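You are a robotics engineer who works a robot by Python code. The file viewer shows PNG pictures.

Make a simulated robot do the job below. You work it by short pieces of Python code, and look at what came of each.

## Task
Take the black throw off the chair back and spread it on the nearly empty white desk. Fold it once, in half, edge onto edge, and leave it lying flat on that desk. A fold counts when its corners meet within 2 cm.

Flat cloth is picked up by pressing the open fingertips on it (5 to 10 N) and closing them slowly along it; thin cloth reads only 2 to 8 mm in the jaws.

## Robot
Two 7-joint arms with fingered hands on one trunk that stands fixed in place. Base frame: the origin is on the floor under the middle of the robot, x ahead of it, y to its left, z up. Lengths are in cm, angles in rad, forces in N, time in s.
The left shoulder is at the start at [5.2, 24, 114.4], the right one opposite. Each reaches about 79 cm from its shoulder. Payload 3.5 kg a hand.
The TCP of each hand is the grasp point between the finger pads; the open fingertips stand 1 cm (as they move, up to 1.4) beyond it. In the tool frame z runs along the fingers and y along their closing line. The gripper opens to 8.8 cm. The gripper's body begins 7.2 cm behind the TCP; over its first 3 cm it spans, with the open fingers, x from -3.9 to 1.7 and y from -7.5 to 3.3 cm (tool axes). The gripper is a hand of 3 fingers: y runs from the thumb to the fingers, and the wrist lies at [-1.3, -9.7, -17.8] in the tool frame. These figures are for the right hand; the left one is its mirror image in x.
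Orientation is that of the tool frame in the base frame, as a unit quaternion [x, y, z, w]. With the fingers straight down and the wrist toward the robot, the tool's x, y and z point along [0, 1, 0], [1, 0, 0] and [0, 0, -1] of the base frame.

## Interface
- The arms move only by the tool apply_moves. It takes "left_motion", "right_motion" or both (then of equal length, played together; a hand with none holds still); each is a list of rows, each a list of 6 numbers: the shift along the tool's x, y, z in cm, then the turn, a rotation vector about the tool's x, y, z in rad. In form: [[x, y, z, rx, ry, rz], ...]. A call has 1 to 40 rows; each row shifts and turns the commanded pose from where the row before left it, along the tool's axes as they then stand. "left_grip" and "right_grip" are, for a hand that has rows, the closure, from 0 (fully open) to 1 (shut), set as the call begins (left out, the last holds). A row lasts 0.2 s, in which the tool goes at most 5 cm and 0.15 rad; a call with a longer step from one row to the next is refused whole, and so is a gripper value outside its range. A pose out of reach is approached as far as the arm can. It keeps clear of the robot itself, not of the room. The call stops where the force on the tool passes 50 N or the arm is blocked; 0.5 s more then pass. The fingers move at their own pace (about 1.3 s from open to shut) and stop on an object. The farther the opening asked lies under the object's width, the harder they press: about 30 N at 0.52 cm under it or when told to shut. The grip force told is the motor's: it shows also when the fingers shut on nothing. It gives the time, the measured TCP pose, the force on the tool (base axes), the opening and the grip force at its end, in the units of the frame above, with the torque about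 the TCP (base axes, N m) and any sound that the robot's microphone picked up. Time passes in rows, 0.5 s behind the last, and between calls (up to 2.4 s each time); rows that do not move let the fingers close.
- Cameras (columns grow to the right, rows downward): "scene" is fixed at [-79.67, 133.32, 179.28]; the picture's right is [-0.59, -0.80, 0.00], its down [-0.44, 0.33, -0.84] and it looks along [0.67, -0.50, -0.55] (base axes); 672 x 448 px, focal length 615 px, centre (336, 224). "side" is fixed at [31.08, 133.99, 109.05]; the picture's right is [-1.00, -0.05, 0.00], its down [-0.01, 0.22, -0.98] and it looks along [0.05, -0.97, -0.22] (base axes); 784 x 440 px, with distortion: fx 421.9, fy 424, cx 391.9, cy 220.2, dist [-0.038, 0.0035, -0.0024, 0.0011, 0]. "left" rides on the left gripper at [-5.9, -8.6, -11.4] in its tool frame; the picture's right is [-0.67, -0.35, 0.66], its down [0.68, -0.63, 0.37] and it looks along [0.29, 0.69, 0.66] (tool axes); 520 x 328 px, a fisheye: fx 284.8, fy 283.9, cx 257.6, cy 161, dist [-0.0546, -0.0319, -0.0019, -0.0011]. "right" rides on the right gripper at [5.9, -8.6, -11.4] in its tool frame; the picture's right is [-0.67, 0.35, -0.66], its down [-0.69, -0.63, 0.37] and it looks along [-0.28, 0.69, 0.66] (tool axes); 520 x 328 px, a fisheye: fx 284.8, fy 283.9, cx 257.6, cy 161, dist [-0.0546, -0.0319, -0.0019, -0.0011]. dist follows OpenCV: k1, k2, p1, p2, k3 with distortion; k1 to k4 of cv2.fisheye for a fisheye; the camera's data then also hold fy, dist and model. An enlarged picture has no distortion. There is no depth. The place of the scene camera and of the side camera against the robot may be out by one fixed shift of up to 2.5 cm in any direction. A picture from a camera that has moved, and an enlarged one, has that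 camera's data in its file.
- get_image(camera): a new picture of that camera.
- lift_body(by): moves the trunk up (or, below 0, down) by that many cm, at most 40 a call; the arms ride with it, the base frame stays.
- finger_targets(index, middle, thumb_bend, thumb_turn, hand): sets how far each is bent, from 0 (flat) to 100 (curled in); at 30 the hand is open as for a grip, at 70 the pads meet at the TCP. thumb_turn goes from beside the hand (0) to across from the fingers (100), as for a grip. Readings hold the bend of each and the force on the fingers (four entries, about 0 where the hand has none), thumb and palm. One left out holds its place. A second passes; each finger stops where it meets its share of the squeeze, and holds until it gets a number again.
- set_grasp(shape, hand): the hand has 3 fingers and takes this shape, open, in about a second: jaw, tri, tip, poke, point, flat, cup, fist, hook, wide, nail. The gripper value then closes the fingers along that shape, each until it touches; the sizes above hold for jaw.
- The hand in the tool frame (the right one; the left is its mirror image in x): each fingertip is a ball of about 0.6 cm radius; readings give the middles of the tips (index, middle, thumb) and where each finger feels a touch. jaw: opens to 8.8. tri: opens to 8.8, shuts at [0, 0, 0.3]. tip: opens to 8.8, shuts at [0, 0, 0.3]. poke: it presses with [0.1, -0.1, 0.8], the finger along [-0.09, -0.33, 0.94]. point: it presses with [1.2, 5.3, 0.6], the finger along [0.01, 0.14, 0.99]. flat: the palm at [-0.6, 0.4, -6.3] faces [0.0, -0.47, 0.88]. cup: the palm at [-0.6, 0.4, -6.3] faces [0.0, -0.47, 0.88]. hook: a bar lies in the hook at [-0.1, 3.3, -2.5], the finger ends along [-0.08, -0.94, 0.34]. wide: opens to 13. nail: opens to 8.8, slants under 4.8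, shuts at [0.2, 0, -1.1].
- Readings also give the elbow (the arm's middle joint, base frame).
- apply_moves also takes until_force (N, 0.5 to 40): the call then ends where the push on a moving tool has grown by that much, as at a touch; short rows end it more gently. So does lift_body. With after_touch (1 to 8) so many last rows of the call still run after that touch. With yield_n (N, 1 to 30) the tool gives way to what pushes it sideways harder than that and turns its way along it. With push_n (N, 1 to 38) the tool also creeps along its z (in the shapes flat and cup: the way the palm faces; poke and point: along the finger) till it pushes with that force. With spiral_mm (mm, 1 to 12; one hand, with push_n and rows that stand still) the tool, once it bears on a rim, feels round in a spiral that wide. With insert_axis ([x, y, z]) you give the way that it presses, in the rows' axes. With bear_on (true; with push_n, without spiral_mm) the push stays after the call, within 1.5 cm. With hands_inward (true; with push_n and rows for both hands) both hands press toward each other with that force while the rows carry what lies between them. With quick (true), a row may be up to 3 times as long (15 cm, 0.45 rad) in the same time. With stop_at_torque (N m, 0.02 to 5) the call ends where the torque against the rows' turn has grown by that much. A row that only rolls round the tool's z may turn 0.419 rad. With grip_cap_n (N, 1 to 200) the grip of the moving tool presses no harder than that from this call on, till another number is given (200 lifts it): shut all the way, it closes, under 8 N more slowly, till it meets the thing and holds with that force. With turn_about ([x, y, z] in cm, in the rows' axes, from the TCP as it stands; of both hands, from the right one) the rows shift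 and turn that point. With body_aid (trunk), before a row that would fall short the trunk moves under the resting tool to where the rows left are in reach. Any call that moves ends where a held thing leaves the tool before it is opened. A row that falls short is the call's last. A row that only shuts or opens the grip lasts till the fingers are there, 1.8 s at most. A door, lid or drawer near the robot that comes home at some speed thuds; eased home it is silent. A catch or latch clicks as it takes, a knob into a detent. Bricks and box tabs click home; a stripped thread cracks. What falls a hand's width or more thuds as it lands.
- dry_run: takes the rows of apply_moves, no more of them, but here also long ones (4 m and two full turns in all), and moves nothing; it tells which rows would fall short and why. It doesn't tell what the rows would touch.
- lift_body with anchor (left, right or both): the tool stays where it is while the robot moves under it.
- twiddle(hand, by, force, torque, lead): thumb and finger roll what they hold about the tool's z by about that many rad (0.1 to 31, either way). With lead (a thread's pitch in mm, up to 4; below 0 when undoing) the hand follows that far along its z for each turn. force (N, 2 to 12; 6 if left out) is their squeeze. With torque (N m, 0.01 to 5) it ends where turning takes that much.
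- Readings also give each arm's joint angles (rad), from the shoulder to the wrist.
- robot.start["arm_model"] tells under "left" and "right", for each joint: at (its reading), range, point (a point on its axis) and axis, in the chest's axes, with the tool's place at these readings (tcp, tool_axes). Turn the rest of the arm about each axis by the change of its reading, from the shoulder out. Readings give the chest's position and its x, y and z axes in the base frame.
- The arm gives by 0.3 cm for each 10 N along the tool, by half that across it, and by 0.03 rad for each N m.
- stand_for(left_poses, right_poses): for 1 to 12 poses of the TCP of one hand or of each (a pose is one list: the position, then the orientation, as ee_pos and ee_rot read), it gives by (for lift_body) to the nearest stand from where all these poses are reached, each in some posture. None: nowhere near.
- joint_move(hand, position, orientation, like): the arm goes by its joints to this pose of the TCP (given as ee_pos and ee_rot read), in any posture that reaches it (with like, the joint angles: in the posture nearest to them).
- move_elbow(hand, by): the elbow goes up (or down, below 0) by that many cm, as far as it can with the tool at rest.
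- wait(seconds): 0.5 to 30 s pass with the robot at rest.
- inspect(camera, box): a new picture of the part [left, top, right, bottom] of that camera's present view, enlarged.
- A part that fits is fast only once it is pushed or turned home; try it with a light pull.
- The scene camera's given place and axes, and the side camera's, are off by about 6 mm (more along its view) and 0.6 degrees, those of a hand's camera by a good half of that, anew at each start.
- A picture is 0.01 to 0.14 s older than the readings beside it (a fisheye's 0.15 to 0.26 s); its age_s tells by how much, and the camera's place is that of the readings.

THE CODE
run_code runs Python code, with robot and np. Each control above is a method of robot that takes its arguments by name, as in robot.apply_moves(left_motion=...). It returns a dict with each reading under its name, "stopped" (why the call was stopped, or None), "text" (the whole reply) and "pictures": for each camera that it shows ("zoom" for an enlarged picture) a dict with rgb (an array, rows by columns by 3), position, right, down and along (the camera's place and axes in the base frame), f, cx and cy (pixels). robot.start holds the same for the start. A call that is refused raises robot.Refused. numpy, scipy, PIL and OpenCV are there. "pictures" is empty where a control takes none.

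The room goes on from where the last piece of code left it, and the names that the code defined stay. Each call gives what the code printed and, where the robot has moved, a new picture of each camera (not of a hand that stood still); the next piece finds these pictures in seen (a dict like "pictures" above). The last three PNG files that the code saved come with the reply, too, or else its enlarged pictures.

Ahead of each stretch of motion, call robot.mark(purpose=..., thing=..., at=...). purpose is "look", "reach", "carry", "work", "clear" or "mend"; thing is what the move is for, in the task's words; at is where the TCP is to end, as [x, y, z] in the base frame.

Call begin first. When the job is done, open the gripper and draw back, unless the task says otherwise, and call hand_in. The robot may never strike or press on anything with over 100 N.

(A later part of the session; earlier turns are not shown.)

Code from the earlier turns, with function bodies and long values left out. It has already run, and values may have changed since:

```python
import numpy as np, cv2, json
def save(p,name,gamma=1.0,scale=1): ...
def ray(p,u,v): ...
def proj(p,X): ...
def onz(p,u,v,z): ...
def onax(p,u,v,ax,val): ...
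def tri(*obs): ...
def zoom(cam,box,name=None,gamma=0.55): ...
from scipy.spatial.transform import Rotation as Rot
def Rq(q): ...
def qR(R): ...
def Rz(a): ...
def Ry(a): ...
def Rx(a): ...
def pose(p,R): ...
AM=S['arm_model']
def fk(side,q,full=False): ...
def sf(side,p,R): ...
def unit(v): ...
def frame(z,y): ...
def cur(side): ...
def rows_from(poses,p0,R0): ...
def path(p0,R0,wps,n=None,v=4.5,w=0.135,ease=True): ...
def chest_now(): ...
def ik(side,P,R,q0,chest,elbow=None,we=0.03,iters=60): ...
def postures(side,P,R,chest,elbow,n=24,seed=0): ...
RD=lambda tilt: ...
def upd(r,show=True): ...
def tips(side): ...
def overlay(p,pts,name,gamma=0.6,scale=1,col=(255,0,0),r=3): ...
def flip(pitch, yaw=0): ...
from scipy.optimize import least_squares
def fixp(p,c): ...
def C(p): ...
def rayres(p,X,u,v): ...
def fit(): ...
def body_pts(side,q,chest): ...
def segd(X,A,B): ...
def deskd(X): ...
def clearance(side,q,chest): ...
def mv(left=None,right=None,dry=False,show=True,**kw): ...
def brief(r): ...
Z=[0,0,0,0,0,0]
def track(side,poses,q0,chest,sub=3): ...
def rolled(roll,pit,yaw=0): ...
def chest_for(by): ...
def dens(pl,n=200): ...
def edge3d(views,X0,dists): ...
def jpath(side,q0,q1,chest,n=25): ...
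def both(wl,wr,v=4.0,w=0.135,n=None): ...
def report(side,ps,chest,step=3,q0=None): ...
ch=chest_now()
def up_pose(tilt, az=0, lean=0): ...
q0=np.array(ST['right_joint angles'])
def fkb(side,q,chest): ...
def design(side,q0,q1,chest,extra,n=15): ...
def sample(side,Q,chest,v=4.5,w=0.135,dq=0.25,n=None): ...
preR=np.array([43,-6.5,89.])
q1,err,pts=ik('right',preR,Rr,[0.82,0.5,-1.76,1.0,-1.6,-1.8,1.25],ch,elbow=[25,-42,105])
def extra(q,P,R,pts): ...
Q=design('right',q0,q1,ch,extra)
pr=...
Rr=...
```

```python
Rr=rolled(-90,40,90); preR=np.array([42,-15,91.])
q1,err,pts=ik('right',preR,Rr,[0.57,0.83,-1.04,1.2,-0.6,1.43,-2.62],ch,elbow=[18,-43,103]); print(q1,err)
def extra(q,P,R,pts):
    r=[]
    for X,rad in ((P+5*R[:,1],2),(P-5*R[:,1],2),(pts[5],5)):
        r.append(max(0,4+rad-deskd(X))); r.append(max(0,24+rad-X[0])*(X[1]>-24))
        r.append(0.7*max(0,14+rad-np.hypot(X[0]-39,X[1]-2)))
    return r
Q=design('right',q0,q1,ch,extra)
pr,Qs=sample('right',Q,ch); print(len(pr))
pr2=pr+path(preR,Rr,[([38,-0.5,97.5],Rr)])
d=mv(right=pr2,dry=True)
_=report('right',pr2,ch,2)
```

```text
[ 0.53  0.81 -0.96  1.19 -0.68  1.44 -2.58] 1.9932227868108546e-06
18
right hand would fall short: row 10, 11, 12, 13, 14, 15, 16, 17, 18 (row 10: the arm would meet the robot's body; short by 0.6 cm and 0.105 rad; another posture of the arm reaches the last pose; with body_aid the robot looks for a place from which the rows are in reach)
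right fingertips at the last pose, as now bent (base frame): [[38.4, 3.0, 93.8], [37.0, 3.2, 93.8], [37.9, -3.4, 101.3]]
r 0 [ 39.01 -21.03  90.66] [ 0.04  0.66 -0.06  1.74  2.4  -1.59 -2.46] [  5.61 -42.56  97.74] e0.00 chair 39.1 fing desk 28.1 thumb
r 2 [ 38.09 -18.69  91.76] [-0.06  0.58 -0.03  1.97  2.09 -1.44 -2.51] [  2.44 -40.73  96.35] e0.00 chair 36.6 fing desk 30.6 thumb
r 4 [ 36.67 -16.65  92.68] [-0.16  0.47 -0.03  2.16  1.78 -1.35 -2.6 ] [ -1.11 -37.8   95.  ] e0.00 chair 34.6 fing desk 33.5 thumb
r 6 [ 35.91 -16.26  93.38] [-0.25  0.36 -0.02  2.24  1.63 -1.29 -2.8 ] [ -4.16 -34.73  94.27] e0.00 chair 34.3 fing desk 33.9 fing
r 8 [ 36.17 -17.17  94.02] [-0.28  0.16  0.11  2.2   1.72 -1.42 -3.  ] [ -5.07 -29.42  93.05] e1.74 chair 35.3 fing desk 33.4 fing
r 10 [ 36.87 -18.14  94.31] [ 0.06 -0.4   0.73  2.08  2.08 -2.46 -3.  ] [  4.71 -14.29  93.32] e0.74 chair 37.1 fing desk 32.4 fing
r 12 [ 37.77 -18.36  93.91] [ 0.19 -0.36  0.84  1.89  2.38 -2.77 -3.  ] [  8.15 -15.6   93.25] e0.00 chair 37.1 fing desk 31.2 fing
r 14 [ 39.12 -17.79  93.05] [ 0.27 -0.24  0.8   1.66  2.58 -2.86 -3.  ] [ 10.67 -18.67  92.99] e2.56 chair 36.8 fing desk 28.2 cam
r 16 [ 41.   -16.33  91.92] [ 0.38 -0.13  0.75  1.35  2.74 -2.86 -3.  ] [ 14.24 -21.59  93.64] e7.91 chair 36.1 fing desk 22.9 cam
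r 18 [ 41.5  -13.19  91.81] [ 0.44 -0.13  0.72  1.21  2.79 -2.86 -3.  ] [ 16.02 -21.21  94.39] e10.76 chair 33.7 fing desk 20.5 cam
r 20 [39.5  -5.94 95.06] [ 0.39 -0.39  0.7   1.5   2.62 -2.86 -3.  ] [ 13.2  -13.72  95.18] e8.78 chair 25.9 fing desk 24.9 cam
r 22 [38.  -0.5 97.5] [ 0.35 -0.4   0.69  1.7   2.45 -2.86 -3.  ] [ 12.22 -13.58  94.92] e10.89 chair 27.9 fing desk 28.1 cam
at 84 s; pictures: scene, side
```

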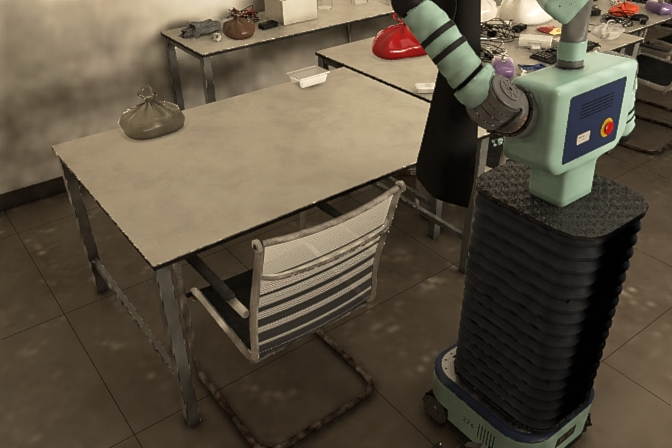

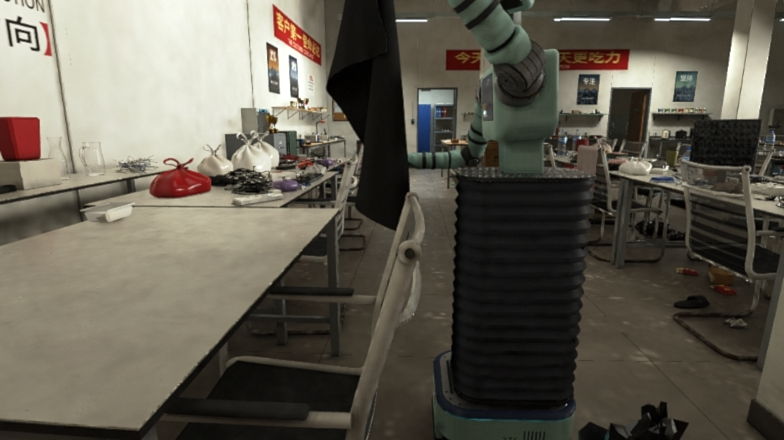

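```python
best=[]
for Eb,lim in (([20,-43,105],0.55),([25,-42,110],0.55),([25,-42,110],0.9)):
    q1,err,pts=ik('right',preR,Rr,[0.95,0.88,-1.78,1.2,-2.26,-1.49,0.97],ch,elbow=Eb,we=0.2,iters=100)
    def extra(q,P,R,pts):
        r=[8*max(0,q[5]+lim)]
        for X,rad in ((P+5*R[:,1],2),(P-5*R[:,1],2),(pts[5],5)):
            r.append(max(0,4+rad-deskd(X))); r.append(max(0,24+rad-X[0])*(X[1]>-24))
            r.append(0.7*max(0,14+rad-np.hypot(X[0]-39,X[1]-2)))
        return r
    Q=design('right',q0,q1,ch,extra)
    pr,Qs=sample('right',Q,ch); print(q1,len(pr))
    pr2=pr+path(preR,Rr,[([38,-0.5,97.5],Rr)])
    d=mv(right=pr2,dry=True)
    _=report('right',pr2,ch,3); best.append(pr)
```

```text
[ 0.64  0.86 -1.18  1.2  -2.8  -1.42  1.26] 26
every row is in reach
right fingertips at the last pose, as now bent (base frame): [[38.4, 3.0, 93.8], [37.0, 3.2, 93.8], [37.9, -3.4, 101.3]]
r 0 [ 38.58 -21.14  90.67] [ 0.03  0.67 -0.06  1.77  2.38 -1.57 -2.45] [  5.13 -42.83  97.9 ] e0.00 chair 39.1 fing desk 28.5 thumb
r 3 [ 36.85 -18.13  92.15] [-0.11  0.59 -0.06  2.15  1.82 -1.35 -2.38] [  0.61 -40.98  96.63] e0.00 chair 36.0 fing desk 32.5 thumb
r 6 [ 36.03 -16.39  92.8 ] [-0.2   0.47 -0.12  2.33  1.38 -1.31 -2.36] [ -2.24 -37.68  95.13] e0.00 chair 34.6 fing desk 33.8 fing
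r 9 [ 35.7  -15.85  93.52] [-0.28  0.37 -0.15  2.38  1.17 -1.21 -2.53] [ -5.11 -34.63  94.48] e0.00 chair 34.3 fing desk 33.5 fing
r 12 [ 35.53 -16.27  93.86] [-0.35  0.36 -0.15  2.36  1.17 -1.02 -2.82] [ -7.27 -34.16  95.  ] e0.00 chair 34.9 fing desk 33.2 fing
r 15 [ 35.73 -17.58  93.72] [-0.3   0.77 -0.33  2.28  1.17 -0.46 -3.  ] [ -4.46 -44.43 100.35] e0.03 chair 36.3 fing desk 32.5 fing
r 18 [ 36.44 -18.91  93.4 ] [ 0.14  1.26 -0.94  2.13  0.91  0.32 -3.  ] [  6.82 -52.24 110.52] e0.00 chair 37.7 fing desk 31.5 fing
r 21 [ 37.96 -18.55  92.7 ] [ 0.53  1.25 -1.34  1.82  0.3   0.8  -2.75] [ 14.07 -51.03 111.95] e0.00 chair 37.5 fing desk 29.9 fing
r 24 [ 40.89 -16.09  91.82] [ 0.73  1.01 -1.44  1.4  -0.11  1.24 -2.77] [ 20.26 -46.32 108.94] e0.00 chair 35.6 fing desk 24.8 cam
r 27 [40.5  -9.56 93.44] [ 0.79  0.91 -1.43  1.43 -0.13  1.16 -2.76] [ 22.53 -43.77 107.88] e0.00 chair 28.9 fing desk 25.3 cam
r 30 [38.  -0.5 97.5] [ 0.82  0.84 -1.4   1.68  0.01  0.76 -2.66] [ 23.89 -41.99 107.36] e0.00 chair 19.6 fing desk 30.0 cam
[ 0.95  0.88 -1.78  1.2  -2.26 -1.49  0.97] 25
every row is in reach
right fingertips at the last pose, as now bent (base frame): [[38.4, 3.0, 93.8], [37.0, 3.2, 93.8], [37.9, -3.4, 101.3]]
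r 0 [ 38.62 -21.41  90.74] [ 0.04  0.68 -0.07  1.76  2.39 -1.58 -2.44] [  5.39 -43.14  98.16] e0.00 chair 39.4 fing desk 28.5 thumb
r 3 [ 36.16 -17.79  91.68] [-0.1   0.62 -0.09  2.15  1.83 -1.39 -2.36] [  1.2  -41.8   97.13] e0.00 chair 35.9 fing desk 32.6 thumb
r 6 [ 34.7  -15.49  91.79] [-0.18  0.52 -0.16  2.33  1.43 -1.36 -2.36] [ -1.6  -38.97  95.7 ] e0.00 chair 34.1 fing desk 34.8 fing
r 9 [ 34.18 -14.69  92.25] [-0.27  0.43 -0.19  2.38  1.23 -1.27 -2.55] [ -4.58 -36.31  95.02] e0.00 chair 33.6 fing desk 34.6 fing
r 12 [ 34.3  -15.1   92.52] [-0.33  0.41 -0.18  2.36  1.21 -1.11 -2.83] [ -6.59 -35.65  95.35] e0.00 chair 34.1 fing desk 33.9 fing
r 15 [ 35.04 -16.34  92.52] [-0.24  0.84 -0.4   2.27  1.16 -0.48 -3.  ] [ -2.62 -45.98 101.34] e0.04 chair 35.5 fing desk 32.7 fing
r 18 [ 36.31 -17.58  92.12] [ 0.35  1.29 -1.18  2.07  0.81  0.39 -2.97] [ 10.43 -52.08 111.8 ] e0.00 chair 36.7 fing desk 31.0 fing
r 21 [ 38.67 -17.27  91.09] [ 0.69  1.17 -1.5   1.68  0.2   0.92 -2.76] [ 17.52 -49.37 111.64] e0.00 chair 36.6 fing desk 28.5 fing
r 24 [ 42. -15.  91.] [ 0.82  0.89 -1.53  1.2  -0.18  1.44 -2.89] [ 23.04 -43.35 107.98] e0.00 chair 34.8 fing desk 22.5 cam
r 27 [39.5  -5.94 95.06] [ 0.85  0.9  -1.49  1.55  0.    1.01 -2.78] [ 23.75 -43.2  108.73] e0.00 chair 25.1 fing desk 27.1 cam
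r 29 [38.  -0.5 97.5] [ 0.87  0.85 -1.46  1.69  0.1   0.78 -2.74] [ 24.69 -41.85 108.26] e0.00 chair 19.6 fing desk 30.0 cam
[ 0.95  0.88 -1.78  1.2  -2.26 -1.49  0.97] 25
every row is in reach
right fingertips at the last pose, as now bent (base frame): [[38.4, 3.0, 93.8], [37.0, 3.2, 93.8], [37.9, -3.4, 101.4]]
r 0 [ 38.55 -22.    90.54] [ 0.04  0.7  -0.07  1.75  2.4  -1.59 -2.42] [  5.57 -43.6   98.55] e0.00 chair 40.1 fing desk 28.4 thumb
r 3 [ 37.12 -20.24  91.71] [-0.05  0.71 -0.07  2.1   1.91 -1.42 -2.3 ] [  2.68 -43.81  98.61] e0.00 chair 38.4 fing desk 31.7 thumb
r 6 [ 36.33 -16.89  91.64] [-0.08  0.61 -0.2   2.33  1.36 -1.41 -2.14] [  1.57 -41.2   96.7 ] e0.00 chair 35.8 fing desk 33.3 fing
r 9 [ 36.02 -15.12  91.34] [-0.18  0.47 -0.3   2.39  0.96 -1.32 -2.27] [ -1.8  -37.16  94.8 ] e0.00 chair 34.5 fing desk 32.3 fing
r 12 [ 35.95 -15.46  91.17] [-0.3   0.45 -0.32  2.35  0.78 -0.98 -2.57] [ -5.5  -36.47  95.36] e0.00 chair 35.1 fing desk 31.3 fing
r 15 [ 35.95 -17.22  91.16] [-0.31  0.69 -0.38  2.22  0.91 -0.43 -2.98] [ -5.07 -42.62  99.  ] e0.00 chair 36.7 fing desk 30.6 fing
r 18 [ 36.14 -18.67  91.02] [ 0.2   1.21 -1.05  1.99  0.64  0.47 -2.95] [  7.98 -51.5  109.21] e0.00 chair 37.9 fing desk 30.3 fing
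r 21 [ 37.93 -18.    90.81] [ 0.54  1.16 -1.35  1.67  0.13  0.94 -2.77] [ 15.12 -49.68 109.78] e0.00 chair 37.1 fing desk 28.9 fing
r 24 [ 42. -15.  91.] [ 0.77  0.89 -1.43  1.2  -0.25  1.42 -2.83] [ 22.18 -43.53 107.14] e0.00 chair 34.8 fing desk 22.5 cam
r 27 [39.5  -5.94 95.06] [ 0.79  0.89 -1.4   1.55 -0.09  0.99 -2.7 ] [ 22.72 -43.4  107.63] e0.00 chair 25.1 fing desk 27.1 cam
r 29 [38.  -0.5 97.5] [ 0.81  0.84 -1.38  1.68 -0.01  0.76 -2.64] [ 23.68 -42.02 107.12] e0.00 chair 19.6 fing desk 30.0 cam
at 84 s; pictures: scene, side
```

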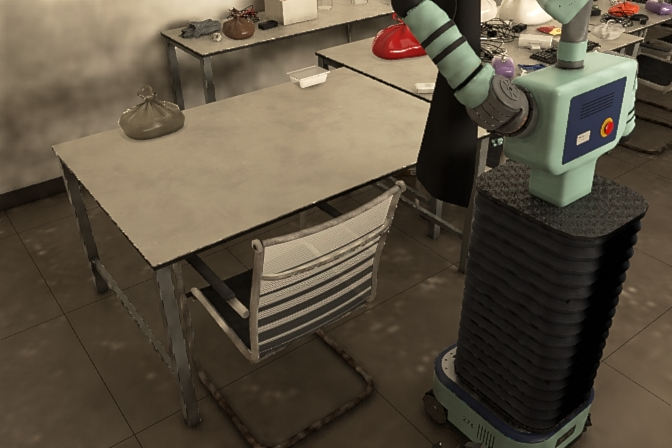

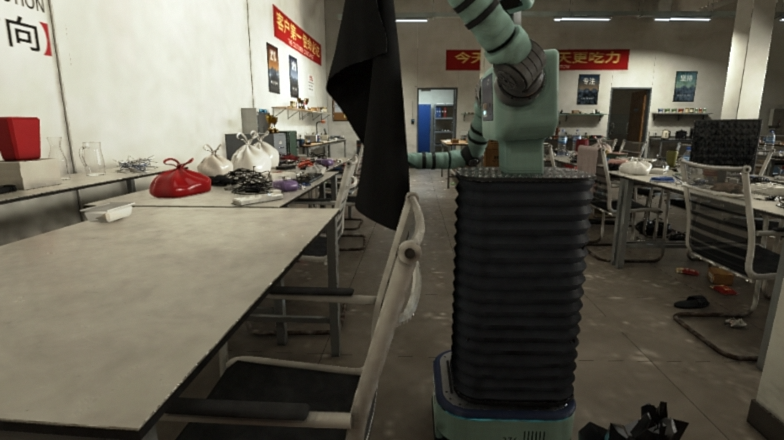

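```python
pr=best[2]; n=len(pr)
pr=[(P+np.array([1.0,-3,0])*np.sin(np.pi*(i+1)/n),R) for i,(P,R) in enumerate(pr)]
pl=path(*cur('left'),[([41,1,180],rolled(-80,52,-65))],n=9); pl=pl+[pl[-1]]*(n-9)
d=mv(left=pl,right=pr,dry=True)
if 'fall short' not in d['text']:
    robot.mark(purpose='reach',thing='black throw',at=[38,-0.5,97.5])
    r=mv(left=pl,right=pr,right_grip=0.25)
```

```text
every row is in reach
left fingertips at the last pose, as now bent (base frame): [[41.5, 1.5, 180.2], [40.5, 0.3, 179.9], [40.8, 1.6, 180.6]]
right fingertips at the last pose, as now bent (base frame): [[42.4, -11.5, 87.4], [41.0, -11.3, 87.3], [41.9, -17.9, 94.9]]
t 90.1 stopped None
left [41.15, 1.26, 179.97] [0.047, -0.321, 0.903, -0.283] F [0.0, 0.1, -2.4] w 0.0 gf 30.0 ff [0.0, 0.1, 0.0, 0.0, 0.0, 0.0] 
    q [2.4, 0.876, -0.911, 1.044, 2.096, -0.785, -2.845] elbow [22.77, 30.46, 147.92]
right [41.87, -14.7, 91.07] [-0.423, -0.001, -0.002, 0.906] F [0.1, 0.0, 0.0] w 6.71 gf 0.1 ff [0.0, 0.0, 0.0, 0.0, 0.0, 0.0] 
    q [0.674, 0.888, -1.264, 1.232, -0.384, 1.395, -2.742] elbow [20.54, -43.74, 105.96]
{"left joints allow a turn about the tool's z of": [4.887, -2.967], "right joints allow a turn about the tool's z of": [0.873, -0.698]}
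chest [-0.63, -0.18, 122.04] [-29.5, 16.0]
at 90 s; pictures: scene, right, left, side
```

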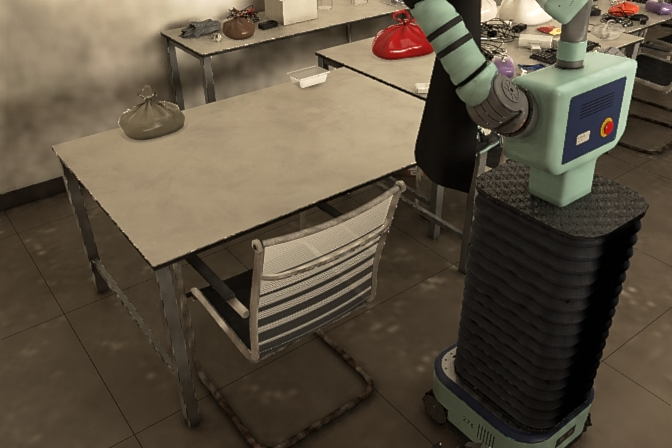

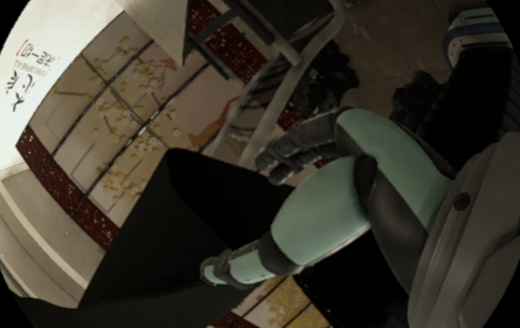

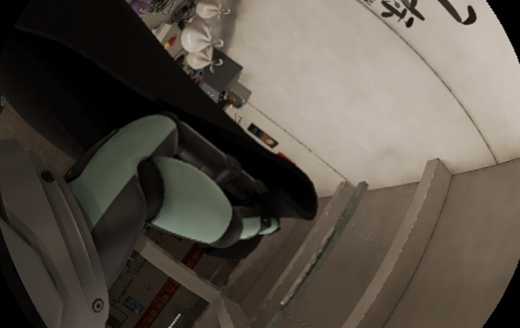

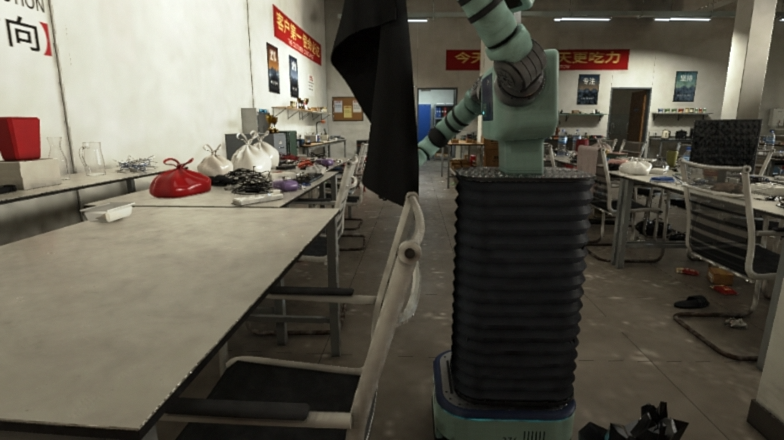

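```python
k3=zoom('right',[120,120,330,328],'a.png',gamma=0.27)
k2=zoom('side',[330,110,440,220],'b.png',gamma=0.35)
k1=zoom('scene',[400,100,500,205],'c.png',gamma=0.35)
print({a:b for a,b in k3.items() if a!='rgb'})
```

```text
{'position': array([ 47.72, -29.13,  90.49]), 'right': array([-0.67, -0.28, -0.69]), 'down': array([-0.69, -0.12,  0.71]), 'along': array([-0.28,  0.95, -0.11]), 'f': 540.5, 'cx': 353.2, 'cy': 88.3, 'age_s': 0.189}
at 92 s; pictures: a.png, b.png, c.png
```

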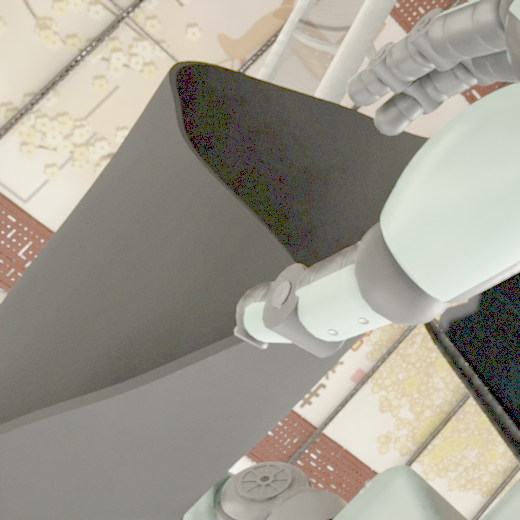

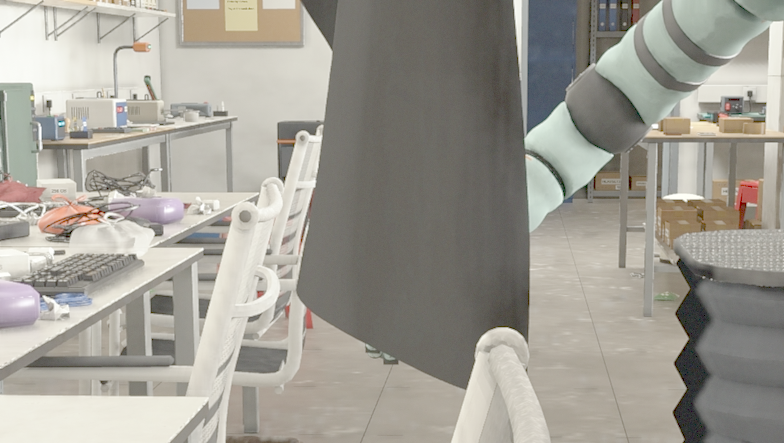

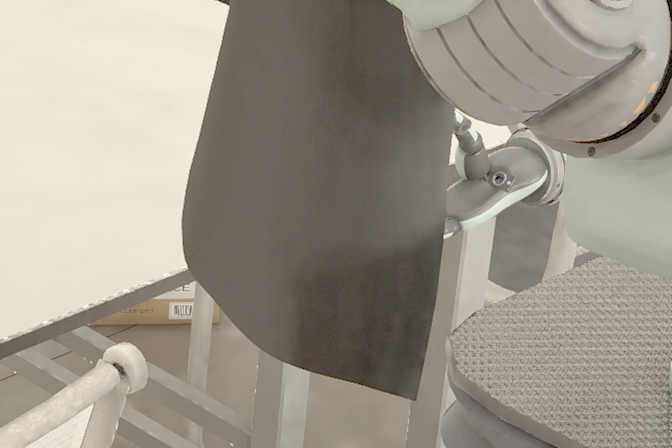

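```python
print(tri((k3,172,68),(C(k2),297,290)), tri((C(k1),417,400),(C(k2),529,400)))
for u,v in ((187,140),(240,198),(297,262)): print(onz(k3,u,v,95.4))
kprev=k3
Rr=rolled(-90,42,118); GR=np.array([37.8,-3.0,98.3])
mid=GR-6*Rr[:,2]
ps=path(*cur('right'),[(mid,Rr)],v=2.5,w=0.1)
d=mv(right=ps+path(mid,Rr,[(GR,Rr)]),dry=True)
if 'fall short' not in d['text']:
    r=mv(right=ps)
    k3=zoom('right',[120,120,330,328],'a.png',gamma=0.27)
```

```text
(array([46.6 ,  5.2 , 93.54]), [0.05, 0.05]) (array([28.15, -0.28, 83.01]), [1.31, 1.31])
[43.58  0.4  95.4 ]
[39.98 -2.18 95.4 ]
[36.56 -4.97 95.4 ]
every row is in reach
right fingertips at the last pose, as now bent (base frame): [[36.9, -0.4, 95.5], [35.7, -1.0, 95.5], [39.0, -5.3, 101.4]]
t 94.4 stopped None
left [41.17, 1.31, 179.96] [0.047, -0.321, 0.903, -0.283] F [-0.2, 0.3, -1.5] w 0.0 gf 30.3 ff [0.0, 0.1, 0.1, 0.0, 0.1, 0.0] 
    q [2.402, 0.874, -0.911, 1.04, 2.098, -0.789, -2.845] elbow [22.77, 30.46, 147.92]
right [39.98, -6.92, 94.21] [-0.394, -0.099, 0.224, 0.886] F [-0.3, 0.4, 0.2] w 6.71 gf 0.1 ff [0.0, 0.0, 0.0, 0.0, 0.0, 0.0] 
    q [0.944, 0.648, -1.44, 1.018, -0.682, 1.829, -2.777] elbow [27.77, -36.21, 107.0]
{"right joints allow a turn about the tool's z of": [0.524, -0.873]}
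chest [-0.54, -0.06, 121.97] [-29.5, 16.0]
at 94 s; pictures: scene, right, side, a.png
```

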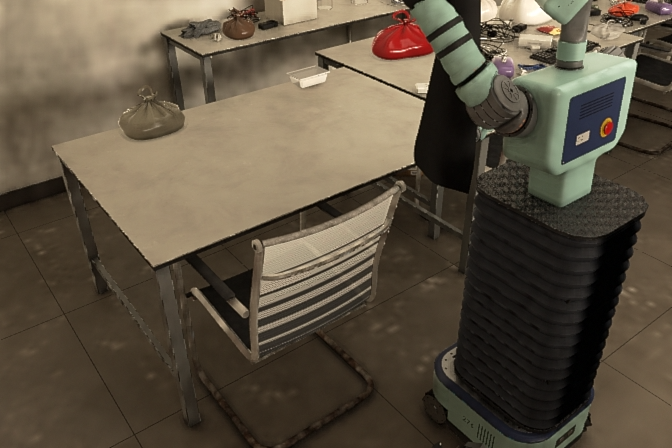

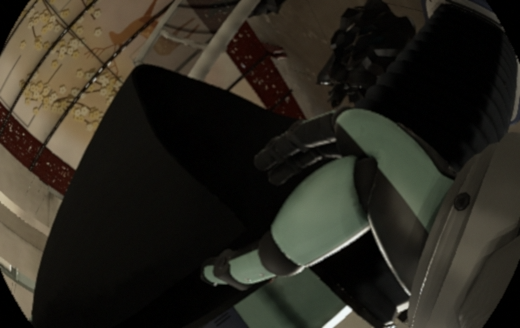

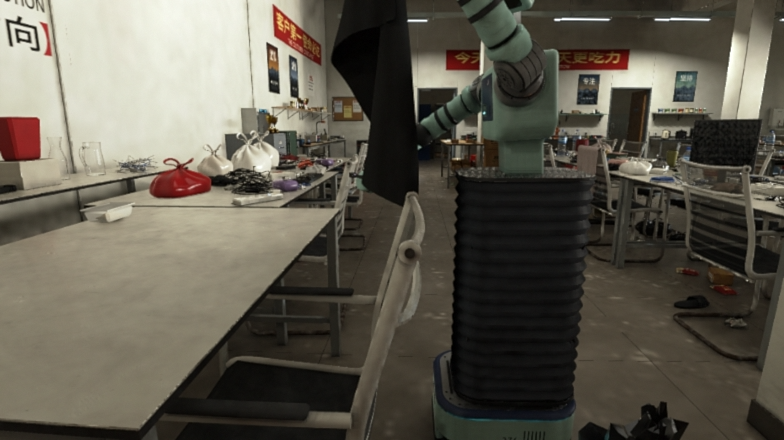

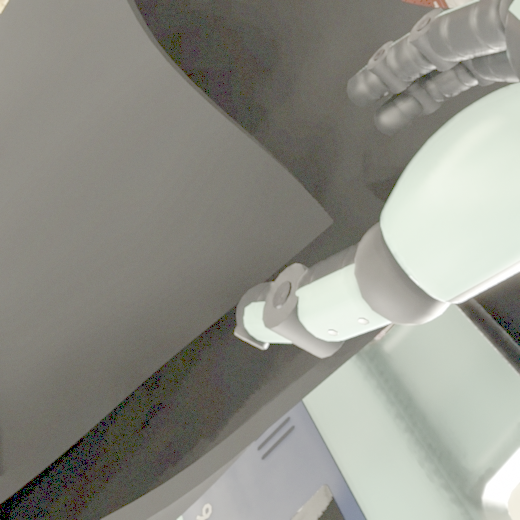

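```python
print(k3['position'])
def match(pA,uv,pB,plB):
    best=min(((tri((pA,*uv),(pB,u,v)),(u,v)) for u,v in dens(plB,300)),key=lambda a:a[0][1][0]); return best
hem2=[(127,0),(142,26),(160,48),(215,103),(270,153),(300,185),(333,221)]
for uv in ((187,140),(210,168),(240,198),(270,230),(297,262)): print(uv,match(kprev,uv,k3,hem2))
o,d=ray(k3,333,221); 
for t in (14,16,18,20,22): 
    X=o+d*t; print(t,X,proj(kprev,X)[0])
for uv in ((270,281),(120,408),(0,505)):
    o,d=ray(k3,*uv); print(uv,[o+d*t for t in (17,20,23)])
```

```text
[ 51.81 -16.65  93.13]
(187, 140) ((array([43.87, -1.69, 95.05]), [0.0, 0.0]), (np.float64(159.60039928417103), np.float64(47.51159912509792)))
(210, 168) ((array([42.34, -3.06, 95.1 ]), [0.0, 0.0]), (np.float64(209.03831043723827), np.float64(97.03831043723827)))
(240, 198) ((array([40.27, -3.19, 95.21]), [0.0, 0.0]), (np.float64(250.03720002594338), np.float64(134.8520000235849)))
(270, 230) ((array([38.1 , -3.47, 95.38]), [0.0, 0.0]), (np.float64(287.6189259330955), np.float64(171.79352099530186)))
(297, 262) ((array([36.13, -4.04, 95.58]), [0.0, 0.0]), (np.float64(320.6639087696486), np.float64(207.5424459305257)))
14 [40.7  -8.3  94.84] [249.   224.83]
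16 [39.12 -7.11 95.09] [269.27 241.99]
18 [37.53 -5.92 95.33] [286.96 256.96]
20 [35.94 -4.72 95.57] [302.53 270.14]
22 [34.36 -3.53 95.82] [316.34 281.82]
(270, 281) [array([38.79, -6.71, 97.67]), array([36.49, -4.96, 98.47]), array([34.19, -3.2 , 99.27])]
(120, 408) [array([ 40.61,  -7.44, 102.01]), array([ 38.63,  -5.82, 103.57]), array([ 36.66,  -4.2 , 105.14])]
(0, 505) [array([ 42.15,  -8.16, 104.25]), array([ 40.45,  -6.66, 106.21]), array([ 38.74,  -5.16, 108.17])]
at 94 s; pictures: none, as the robot has not moved
```

```python
GR=np.array([38.0,-3.3,98.4])
ps=path(*cur('right'),[(GR,Rr)],v=2.2)
r=mv(right=ps,show=False)
r=upd(robot.apply_moves(right_motion=[Z],right_grip=1.0),False); brief(r); print(r['right_fingertips'])
k3=zoom('right',[140,120,340,320],'a.png',gamma=0.27)
```

```text
t 97.9 stopped None
left [41.27, 1.31, 179.89] [0.047, -0.321, 0.903, -0.283] F [0.6, -0.2, -1.5] w 0.0 gf 29.9 ff [0.1, 0.0, 0.1, 0.1, 0.1, 0.0] 
    q [2.402, 0.874, -0.911, 1.04, 2.098, -0.789, -2.845] elbow [22.77, 30.46, 147.92]
right [37.91, -3.41, 98.27] [-0.395, -0.097, 0.22, 0.887] F [-0.8, 1.0, 0.5] w 0.35 gf 0.1 ff [0.0, 0.0, 0.0, 0.1, 0.1, 0.0] 
    q [0.951, 0.733, -1.384, 1.319, -0.572, 1.541, -2.567] elbow [27.33, -38.12, 108.45]
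{'left_mean force': [-0.06, -0.11, -2.24], 'right_mean force': [-0.03, -0.06, 0.05], "right joints allow a turn about the tool's z of": [0.873, -1.047]}
chest [-0.54, -0.06, 121.97] [-29.5, 16.0]
[[0.54, 0.64, 0.39], [-0.93, 0.56, 0.36], [0.03, -1.33, 0.2]]
at 98 s; pictures: scene, right, side, a.png
```

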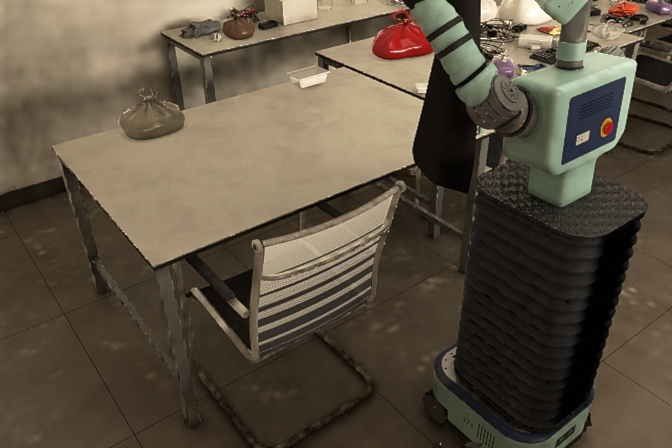

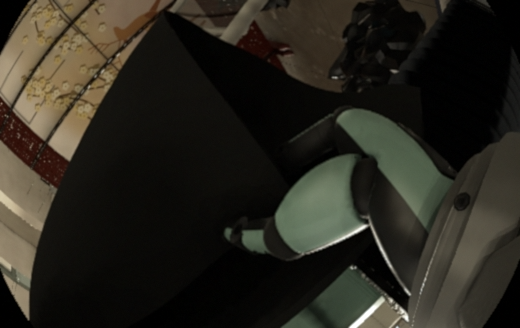

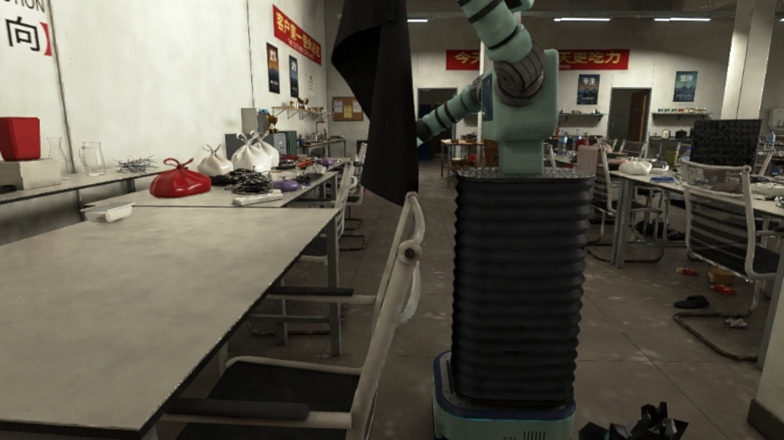

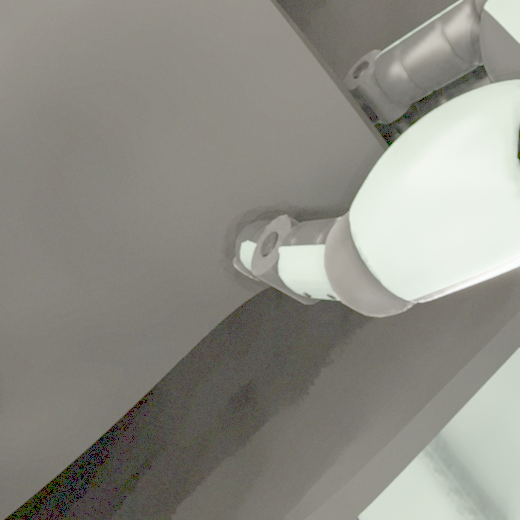

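```python
g=robot.get_image(camera='right'); print({k:v for k,v in g.items() if 'grip' in k or k=='text'})
def Lpose(pitch,yaw=30): return Ry(pitch)@Rz(yaw)@flip(0)
wl=[([42,14,171],rolled(-85,40,-60)),([45,33,153],rolled(-90,20,-25)),([46,44,138],Lpose(10,20))]
wr=[([45,-17,100],rolled(-70,35,95)),([48,-34,115],rolled(-45,20,60)),([46,-39,138],rolled(-25,5,30))]
pl,pr=both(wl,wr,v=3.6,w=0.12)
print(len(pl),np.array([np.linalg.norm(a[0]-b[0]) for a,b in zip(pl,pr)]))
d=mv(left=pl,right=pr,dry=True)
_=report('left',pl,ch,3);_=report('right',pr,ch,3)
```

```text
{'text': 'taken'}
21 [81.06 79.69 78.58 77.74 77.2  76.89 76.5  76.19 76.07 76.19 76.51 76.98
 77.35 77.72 78.31 79.06 79.92 80.83 81.74 82.6  83.  ]
every row is in reach
left fingertips at the last pose, as now bent (base frame): [[46.0, 44.5, 138.0], [46.7, 43.0, 137.4], [46.5, 43.9, 138.6]]
right fingertips at the last pose, as now bent (base frame): [[46.2, -39.0, 137.7], [45.8, -38.3, 139.0], [46.5, -39.6, 138.6]]
l 0 [ 41.32   2.79 178.96] [ 2.36  0.93 -0.9   1.1   2.13 -0.81 -2.85] [ 22.98  32.15 147.19] e0.00 chair 36.1 upper desk 74.4 upper
l 3 [ 41.8   11.44 172.99] [ 2.2   1.19 -0.83  1.3   2.34 -1.02 -2.86] [ 21.59  39.67 143.48] e0.00 chair 35.3 upper desk 73.8 upper
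l 6 [ 42.69  19.54 166.34] [ 2.1   1.45 -0.85  1.49  2.41 -1.12 -2.78] [ 17.46  45.52 140.2 ] e0.00 chair 35.0 upper desk 73.8 upper
l 9 [ 44.06  27.17 159.22] [ 2.    1.68 -0.91  1.64  2.38 -1.18 -2.71] [ 12.45  49.15 137.43] e0.00 chair 35.0 upper desk 74.0 upper
l 12 [ 45.1   33.97 151.85] [ 1.94  1.84 -0.99  1.78  2.27 -1.26 -2.56] [  8.29  50.75 135.68] e0.00 chair 35.1 upper desk 74.3 upper
l 15 [ 45.62  38.84 145.88] [ 1.92  1.87 -1.04  1.85  2.15 -1.5  -2.22] [  7.68  50.95 135.34] e0.00 chair 35.1 upper desk 69.4 fing
l 18 [ 45.95  42.64 140.47] [ 1.91  1.81 -1.1   1.87  2.11 -1.81 -1.87] [  9.4   50.66 135.52] e0.00 chair 34.9 upper desk 64.3 fing
l 20 [ 46.  44. 138.] [ 1.91  1.76 -1.15  1.86  2.13 -1.98 -1.67] [ 10.95  50.28 135.75] e0.00 chair 34.8 upper desk 62.2 fing
r 0 [38.75 -4.74 98.29] [ 0.96  0.74 -1.39  1.27 -0.58  1.58 -2.56] [ 27.37 -38.55 108.57] e0.00 chair 23.8 fing desk 23.0 fore
r 3 [ 43.43 -12.86  99.16] [ 0.98  0.88 -1.41  1.18 -0.57  1.72 -2.47] [ 26.51 -41.96 111.43] e0.00 chair 33.1 fing desk 23.4 fore
r 6 [ 46.05 -21.43 101.81] [ 1.    1.09 -1.43  1.2  -0.51  1.77 -2.3 ] [ 24.05 -46.24 115.23] e0.00 chair 42.3 fing desk 27.1 fore
r 9 [ 47.41 -28.73 107.57] [ 1.05  1.32 -1.44  1.27 -0.42  1.77 -2.06] [ 20.67 -49.77 120.37] e0.00 chair 50.5 fing desk 32.6 cam
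r 12 [ 48.   -34.09 115.22] [ 1.18  1.56 -1.46  1.37 -0.36  1.7  -1.71] [ 16.4  -51.84 126.11] e0.00 chair 57.7 fing desk 40.7 cam
r 15 [ 47.67 -37.14 124.13] [ 1.33  1.77 -1.44  1.49 -0.27  1.56 -1.26] [ 11.46 -52.62 130.35] e0.00 chair 60.3 upper desk 49.7 cam
r 18 [ 46.72 -38.79 133.35] [ 1.5   1.9  -1.34  1.53 -0.33  1.45 -0.73] [  7.85 -52.55 132.6 ] e0.00 chair 60.8 upper desk 59.7 cam
r 20 [ 46. -39. 138.] [ 1.59  1.92 -1.26  1.52 -0.43  1.41 -0.43] [  7.07 -52.42 133.2 ] e0.00 chair 60.9 upper desk 64.9 cam
at 101 s; pictures: scene, side
```

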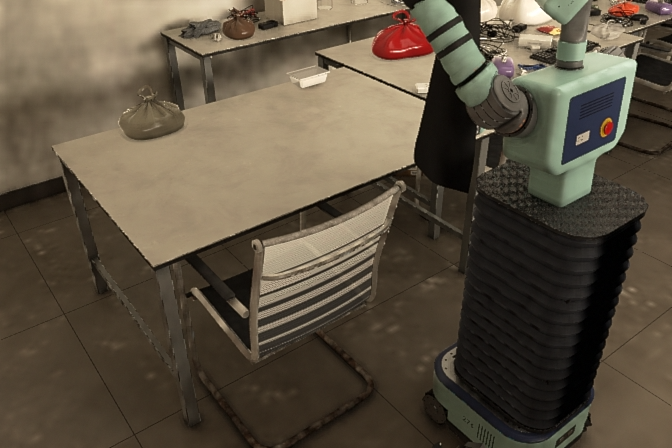

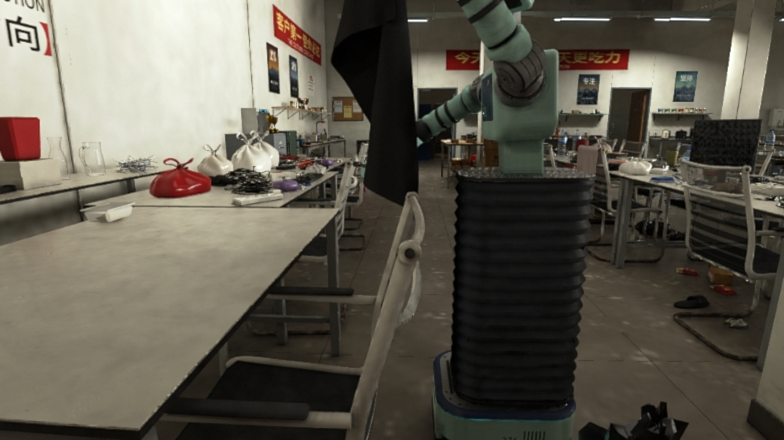

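```python
robot.mark(purpose='carry',thing='black throw',at=[46,-39,138])
r=mv(left=pl,right=pr,right_grip=1.0)
```

```text
t 105.2 stopped None
left [46.13, 44.02, 138.12] [0.614, -0.455, 0.352, -0.541] F [0.3, -4.0, -1.7] w 0.0 gf 29.7 ff [0.0, 0.0, 0.0, 0.0, 0.0, 0.0] 
    q [1.707, 1.731, -0.892, 1.861, 2.159, -2.07, -1.62] elbow [11.85, 50.73, 134.88]
right [45.86, -39.05, 138.14] [-0.313, 0.598, 0.035, 0.737] F [0.2, 4.1, -0.2] w 0.01 gf 29.6 ff [0.0, 0.0, 0.0, 0.0, 0.0, 0.0] 
    q [1.484, 1.927, -1.161, 1.504, -0.421, 1.44, -0.45] elbow [7.1, -52.11, 133.62]
{"left joints allow a turn about the tool's z of": [2.094, -5.585], "right joints allow a turn about the tool's z of": [3.316, -2.618]}
chest [-0.75, 0.01, 121.98] [-29.5, 16.0]
at 105 s; pictures: scene, right, left, side
```

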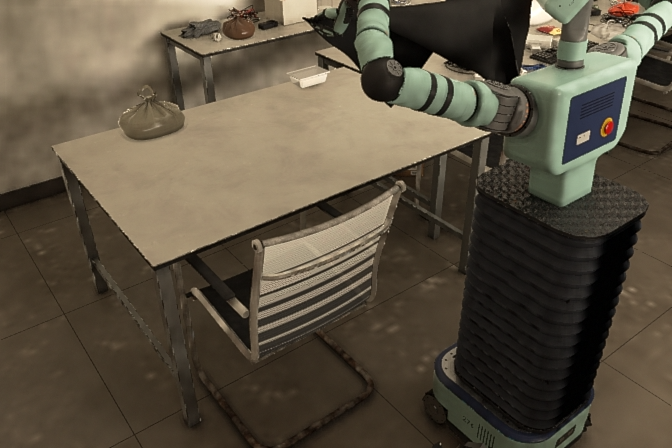

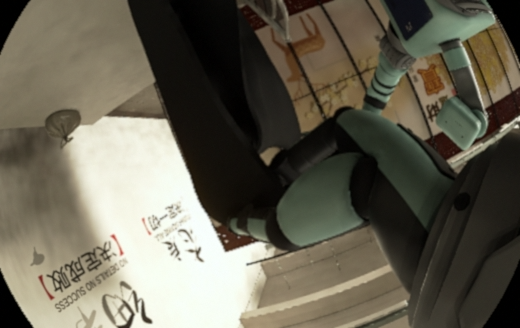

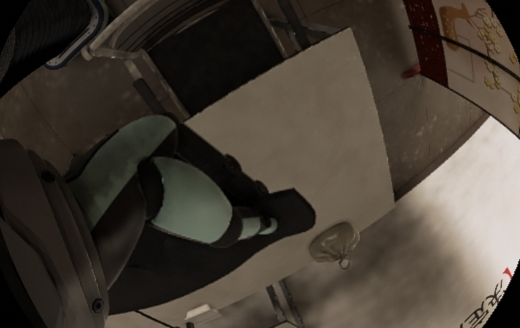

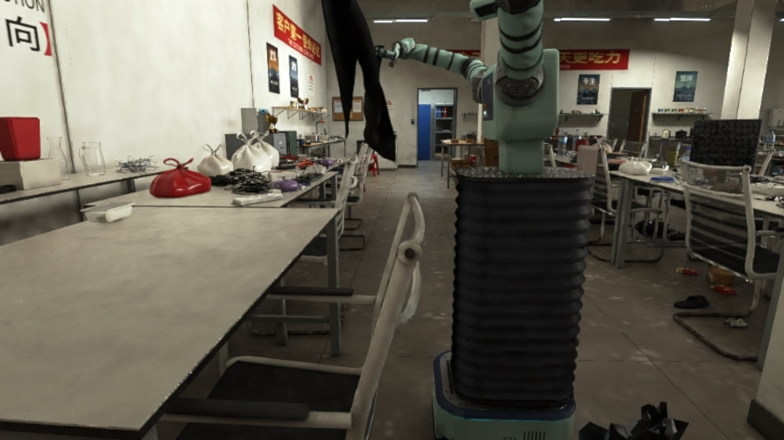

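```python
k1=zoom('scene',[295,0,545,125],'a.png',gamma=0.35)
k2=zoom('side',[290,0,440,175],'b.png',gamma=0.35)
k3=zoom('right',[120,0,340,260],'c.png',gamma=0.3)
```

```text
at 108 s; pictures: a.png, b.png, c.png
```

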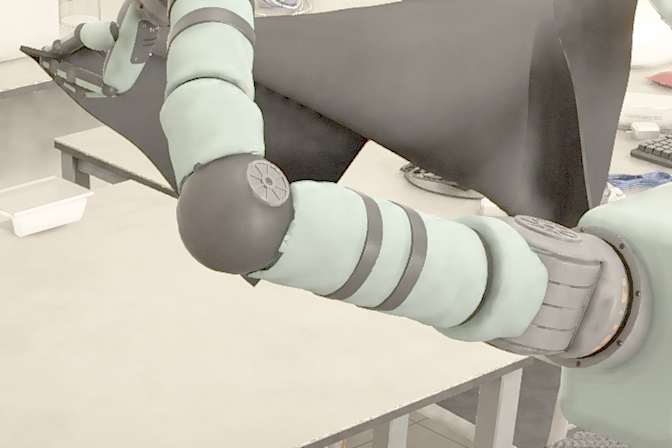

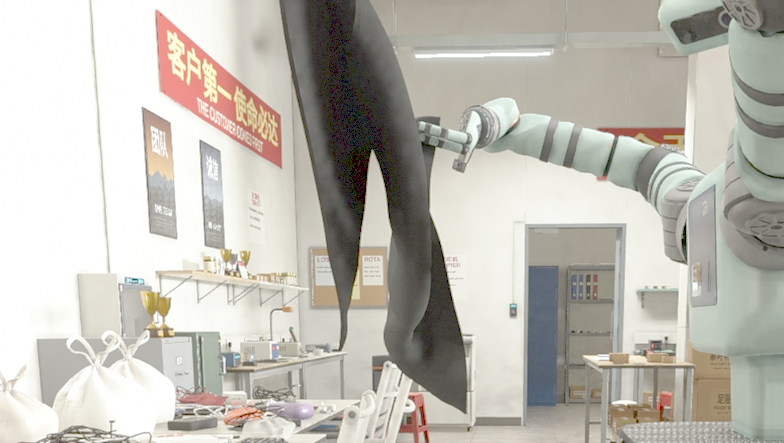

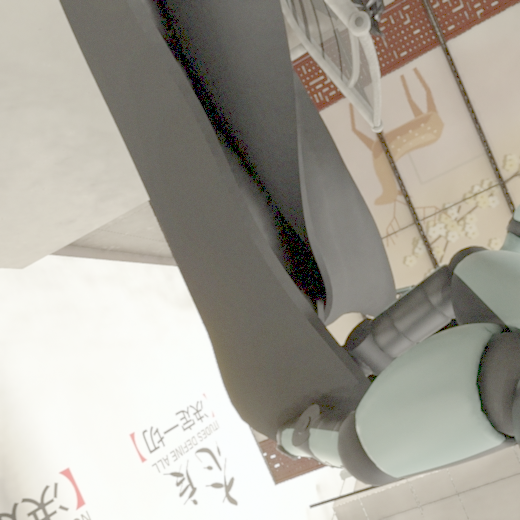

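```python
k4=zoom('left',[60,120,340,328],'a.png',gamma=0.3)
k5=zoom('scene',[295,0,385,75],'b.png',gamma=0.35)
k6=zoom('scene',[380,0,540,100],'c.png',gamma=0.3)
```

```text
at 108 s; pictures: a.png, b.png, c.png
```

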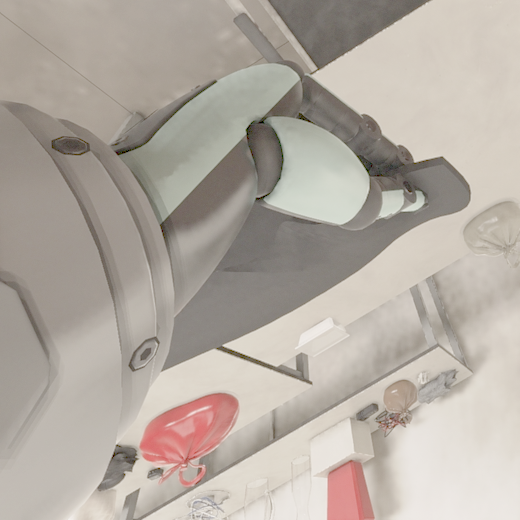

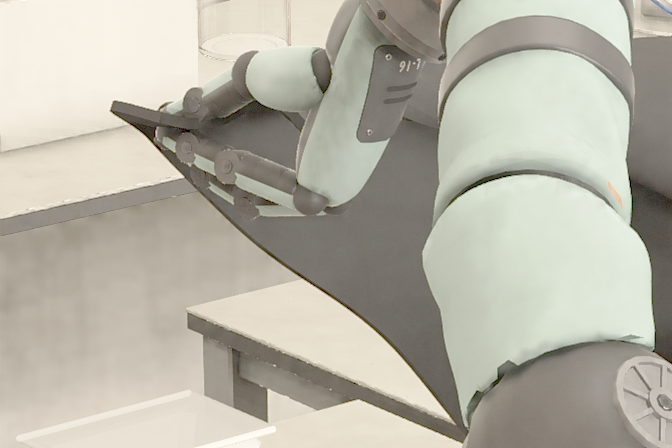

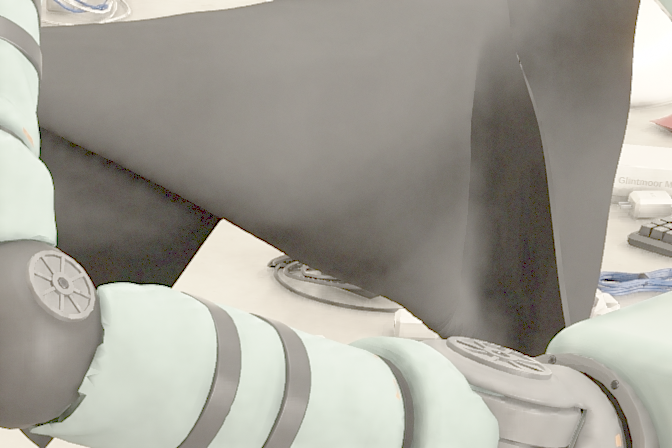

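```python
wl=[([47,28,162],rolled(-88,20,15)),([49,8,176],rolled(-82,50,12))]
wr=[([46,-34,116],rolled(-20,10,35)),([45,-24,103],rolled(-10,10,40))]
pl,pr=both(wl,wr,v=4.0,w=0.12)
print(len(pl),np.array([np.linalg.norm(a[0]-b[0]) for a,b in zip(pl,pr)]))
d=mv(left=pl,right=pr,dry=True)
_=report('left',pl,ch,3);_=report('right',pr,ch,3)
```

```text
15 [82.33 80.94 79.7  78.65 77.8  77.19 76.85 76.8  77.   77.22 77.48 77.88
 78.47 79.29 79.81]
every row is in reach
left fingertips at the last pose, as now bent (base frame): [[48.2, 8.3, 176.3], [49.2, 7.1, 176.0], [48.2, 7.6, 176.6]]
right fingertips at the last pose, as now bent (base frame): [[45.5, -23.7, 102.6], [45.2, -23.6, 104.0], [45.9, -24.5, 103.2]]
l 0 [ 46.14  43.24 139.87] [ 1.74  1.7  -0.88  1.83  2.15 -2.1  -1.61] [ 12.73  50.07 135.15] e0.00 chair 34.2 upper desk 63.8 fing
l 3 [ 46.37  37.71 149.91] [ 1.97  1.5  -0.86  1.73  2.11 -2.28 -1.49] [ 17.2   46.89 138.2 ] e0.00 chair 34.5 upper desk 73.1 fing
l 6 [ 46.81  30.78 159.03] [ 2.14  1.26 -0.84  1.59  1.93 -2.34 -1.48] [ 21.19  41.53 141.99] e0.00 chair 35.0 upper desk 73.6 upper
l 9 [ 47.45  22.5  166.93] [ 2.25  0.98 -0.83  1.41  1.56 -2.24 -1.59] [ 24.22  34.21 145.03] e0.00 chair 35.4 upper desk 73.8 upper
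l 12 [ 48.44  13.05 173.34] [ 2.37  0.71 -0.92  1.14  1.14 -1.95 -1.76] [ 24.75  25.71 147.47] e0.00 chair 36.0 upper desk 74.2 upper
l 14 [ 49.   8. 176.] [ 2.45  0.56 -1.    0.93  0.96 -1.74 -1.84] [ 23.87  20.78 148.37] e0.00 chair 36.4 upper desk 74.6 upper
r 0 [ 45.88 -39.03 136.73] [ 1.46  1.93 -1.18  1.54 -0.38  1.41 -0.49] [  6.77 -52.48 133.06] e0.00 chair 60.9 upper desk 63.5 cam
r 3 [ 45.97 -37.93 128.37] [ 1.33  1.94 -1.33  1.67 -0.17  1.33 -0.79] [  6.43 -52.71 132.41] e0.00 chair 60.9 upper desk 55.0 cam
r 6 [ 46.   -35.57 120.26] [ 1.22  1.87 -1.45  1.75 -0.02  1.28 -1.08] [  8.3  -53.   130.91] e0.00 chair 60.0 fing desk 46.8 cam
r 9 [ 45.91 -32.26 112.51] [ 1.11  1.73 -1.52  1.75  0.07  1.27 -1.3 ] [ 11.76 -53.07 127.92] e0.00 chair 54.1 fing desk 39.1 cam
r 12 [ 45.35 -27.01 105.94] [ 1.02  1.55 -1.56  1.75  0.14  1.23 -1.42] [ 15.43 -52.4  123.83] e0.00 chair 47.3 fing desk 33.0 cam
r 14 [ 45. -24. 103.] [ 0.98  1.45 -1.56  1.74  0.16  1.2  -1.46] [ 17.23 -51.66 121.43] e0.00 chair 43.7 fing desk 30.5 cam
at 108 s; pictures: scene, side
```

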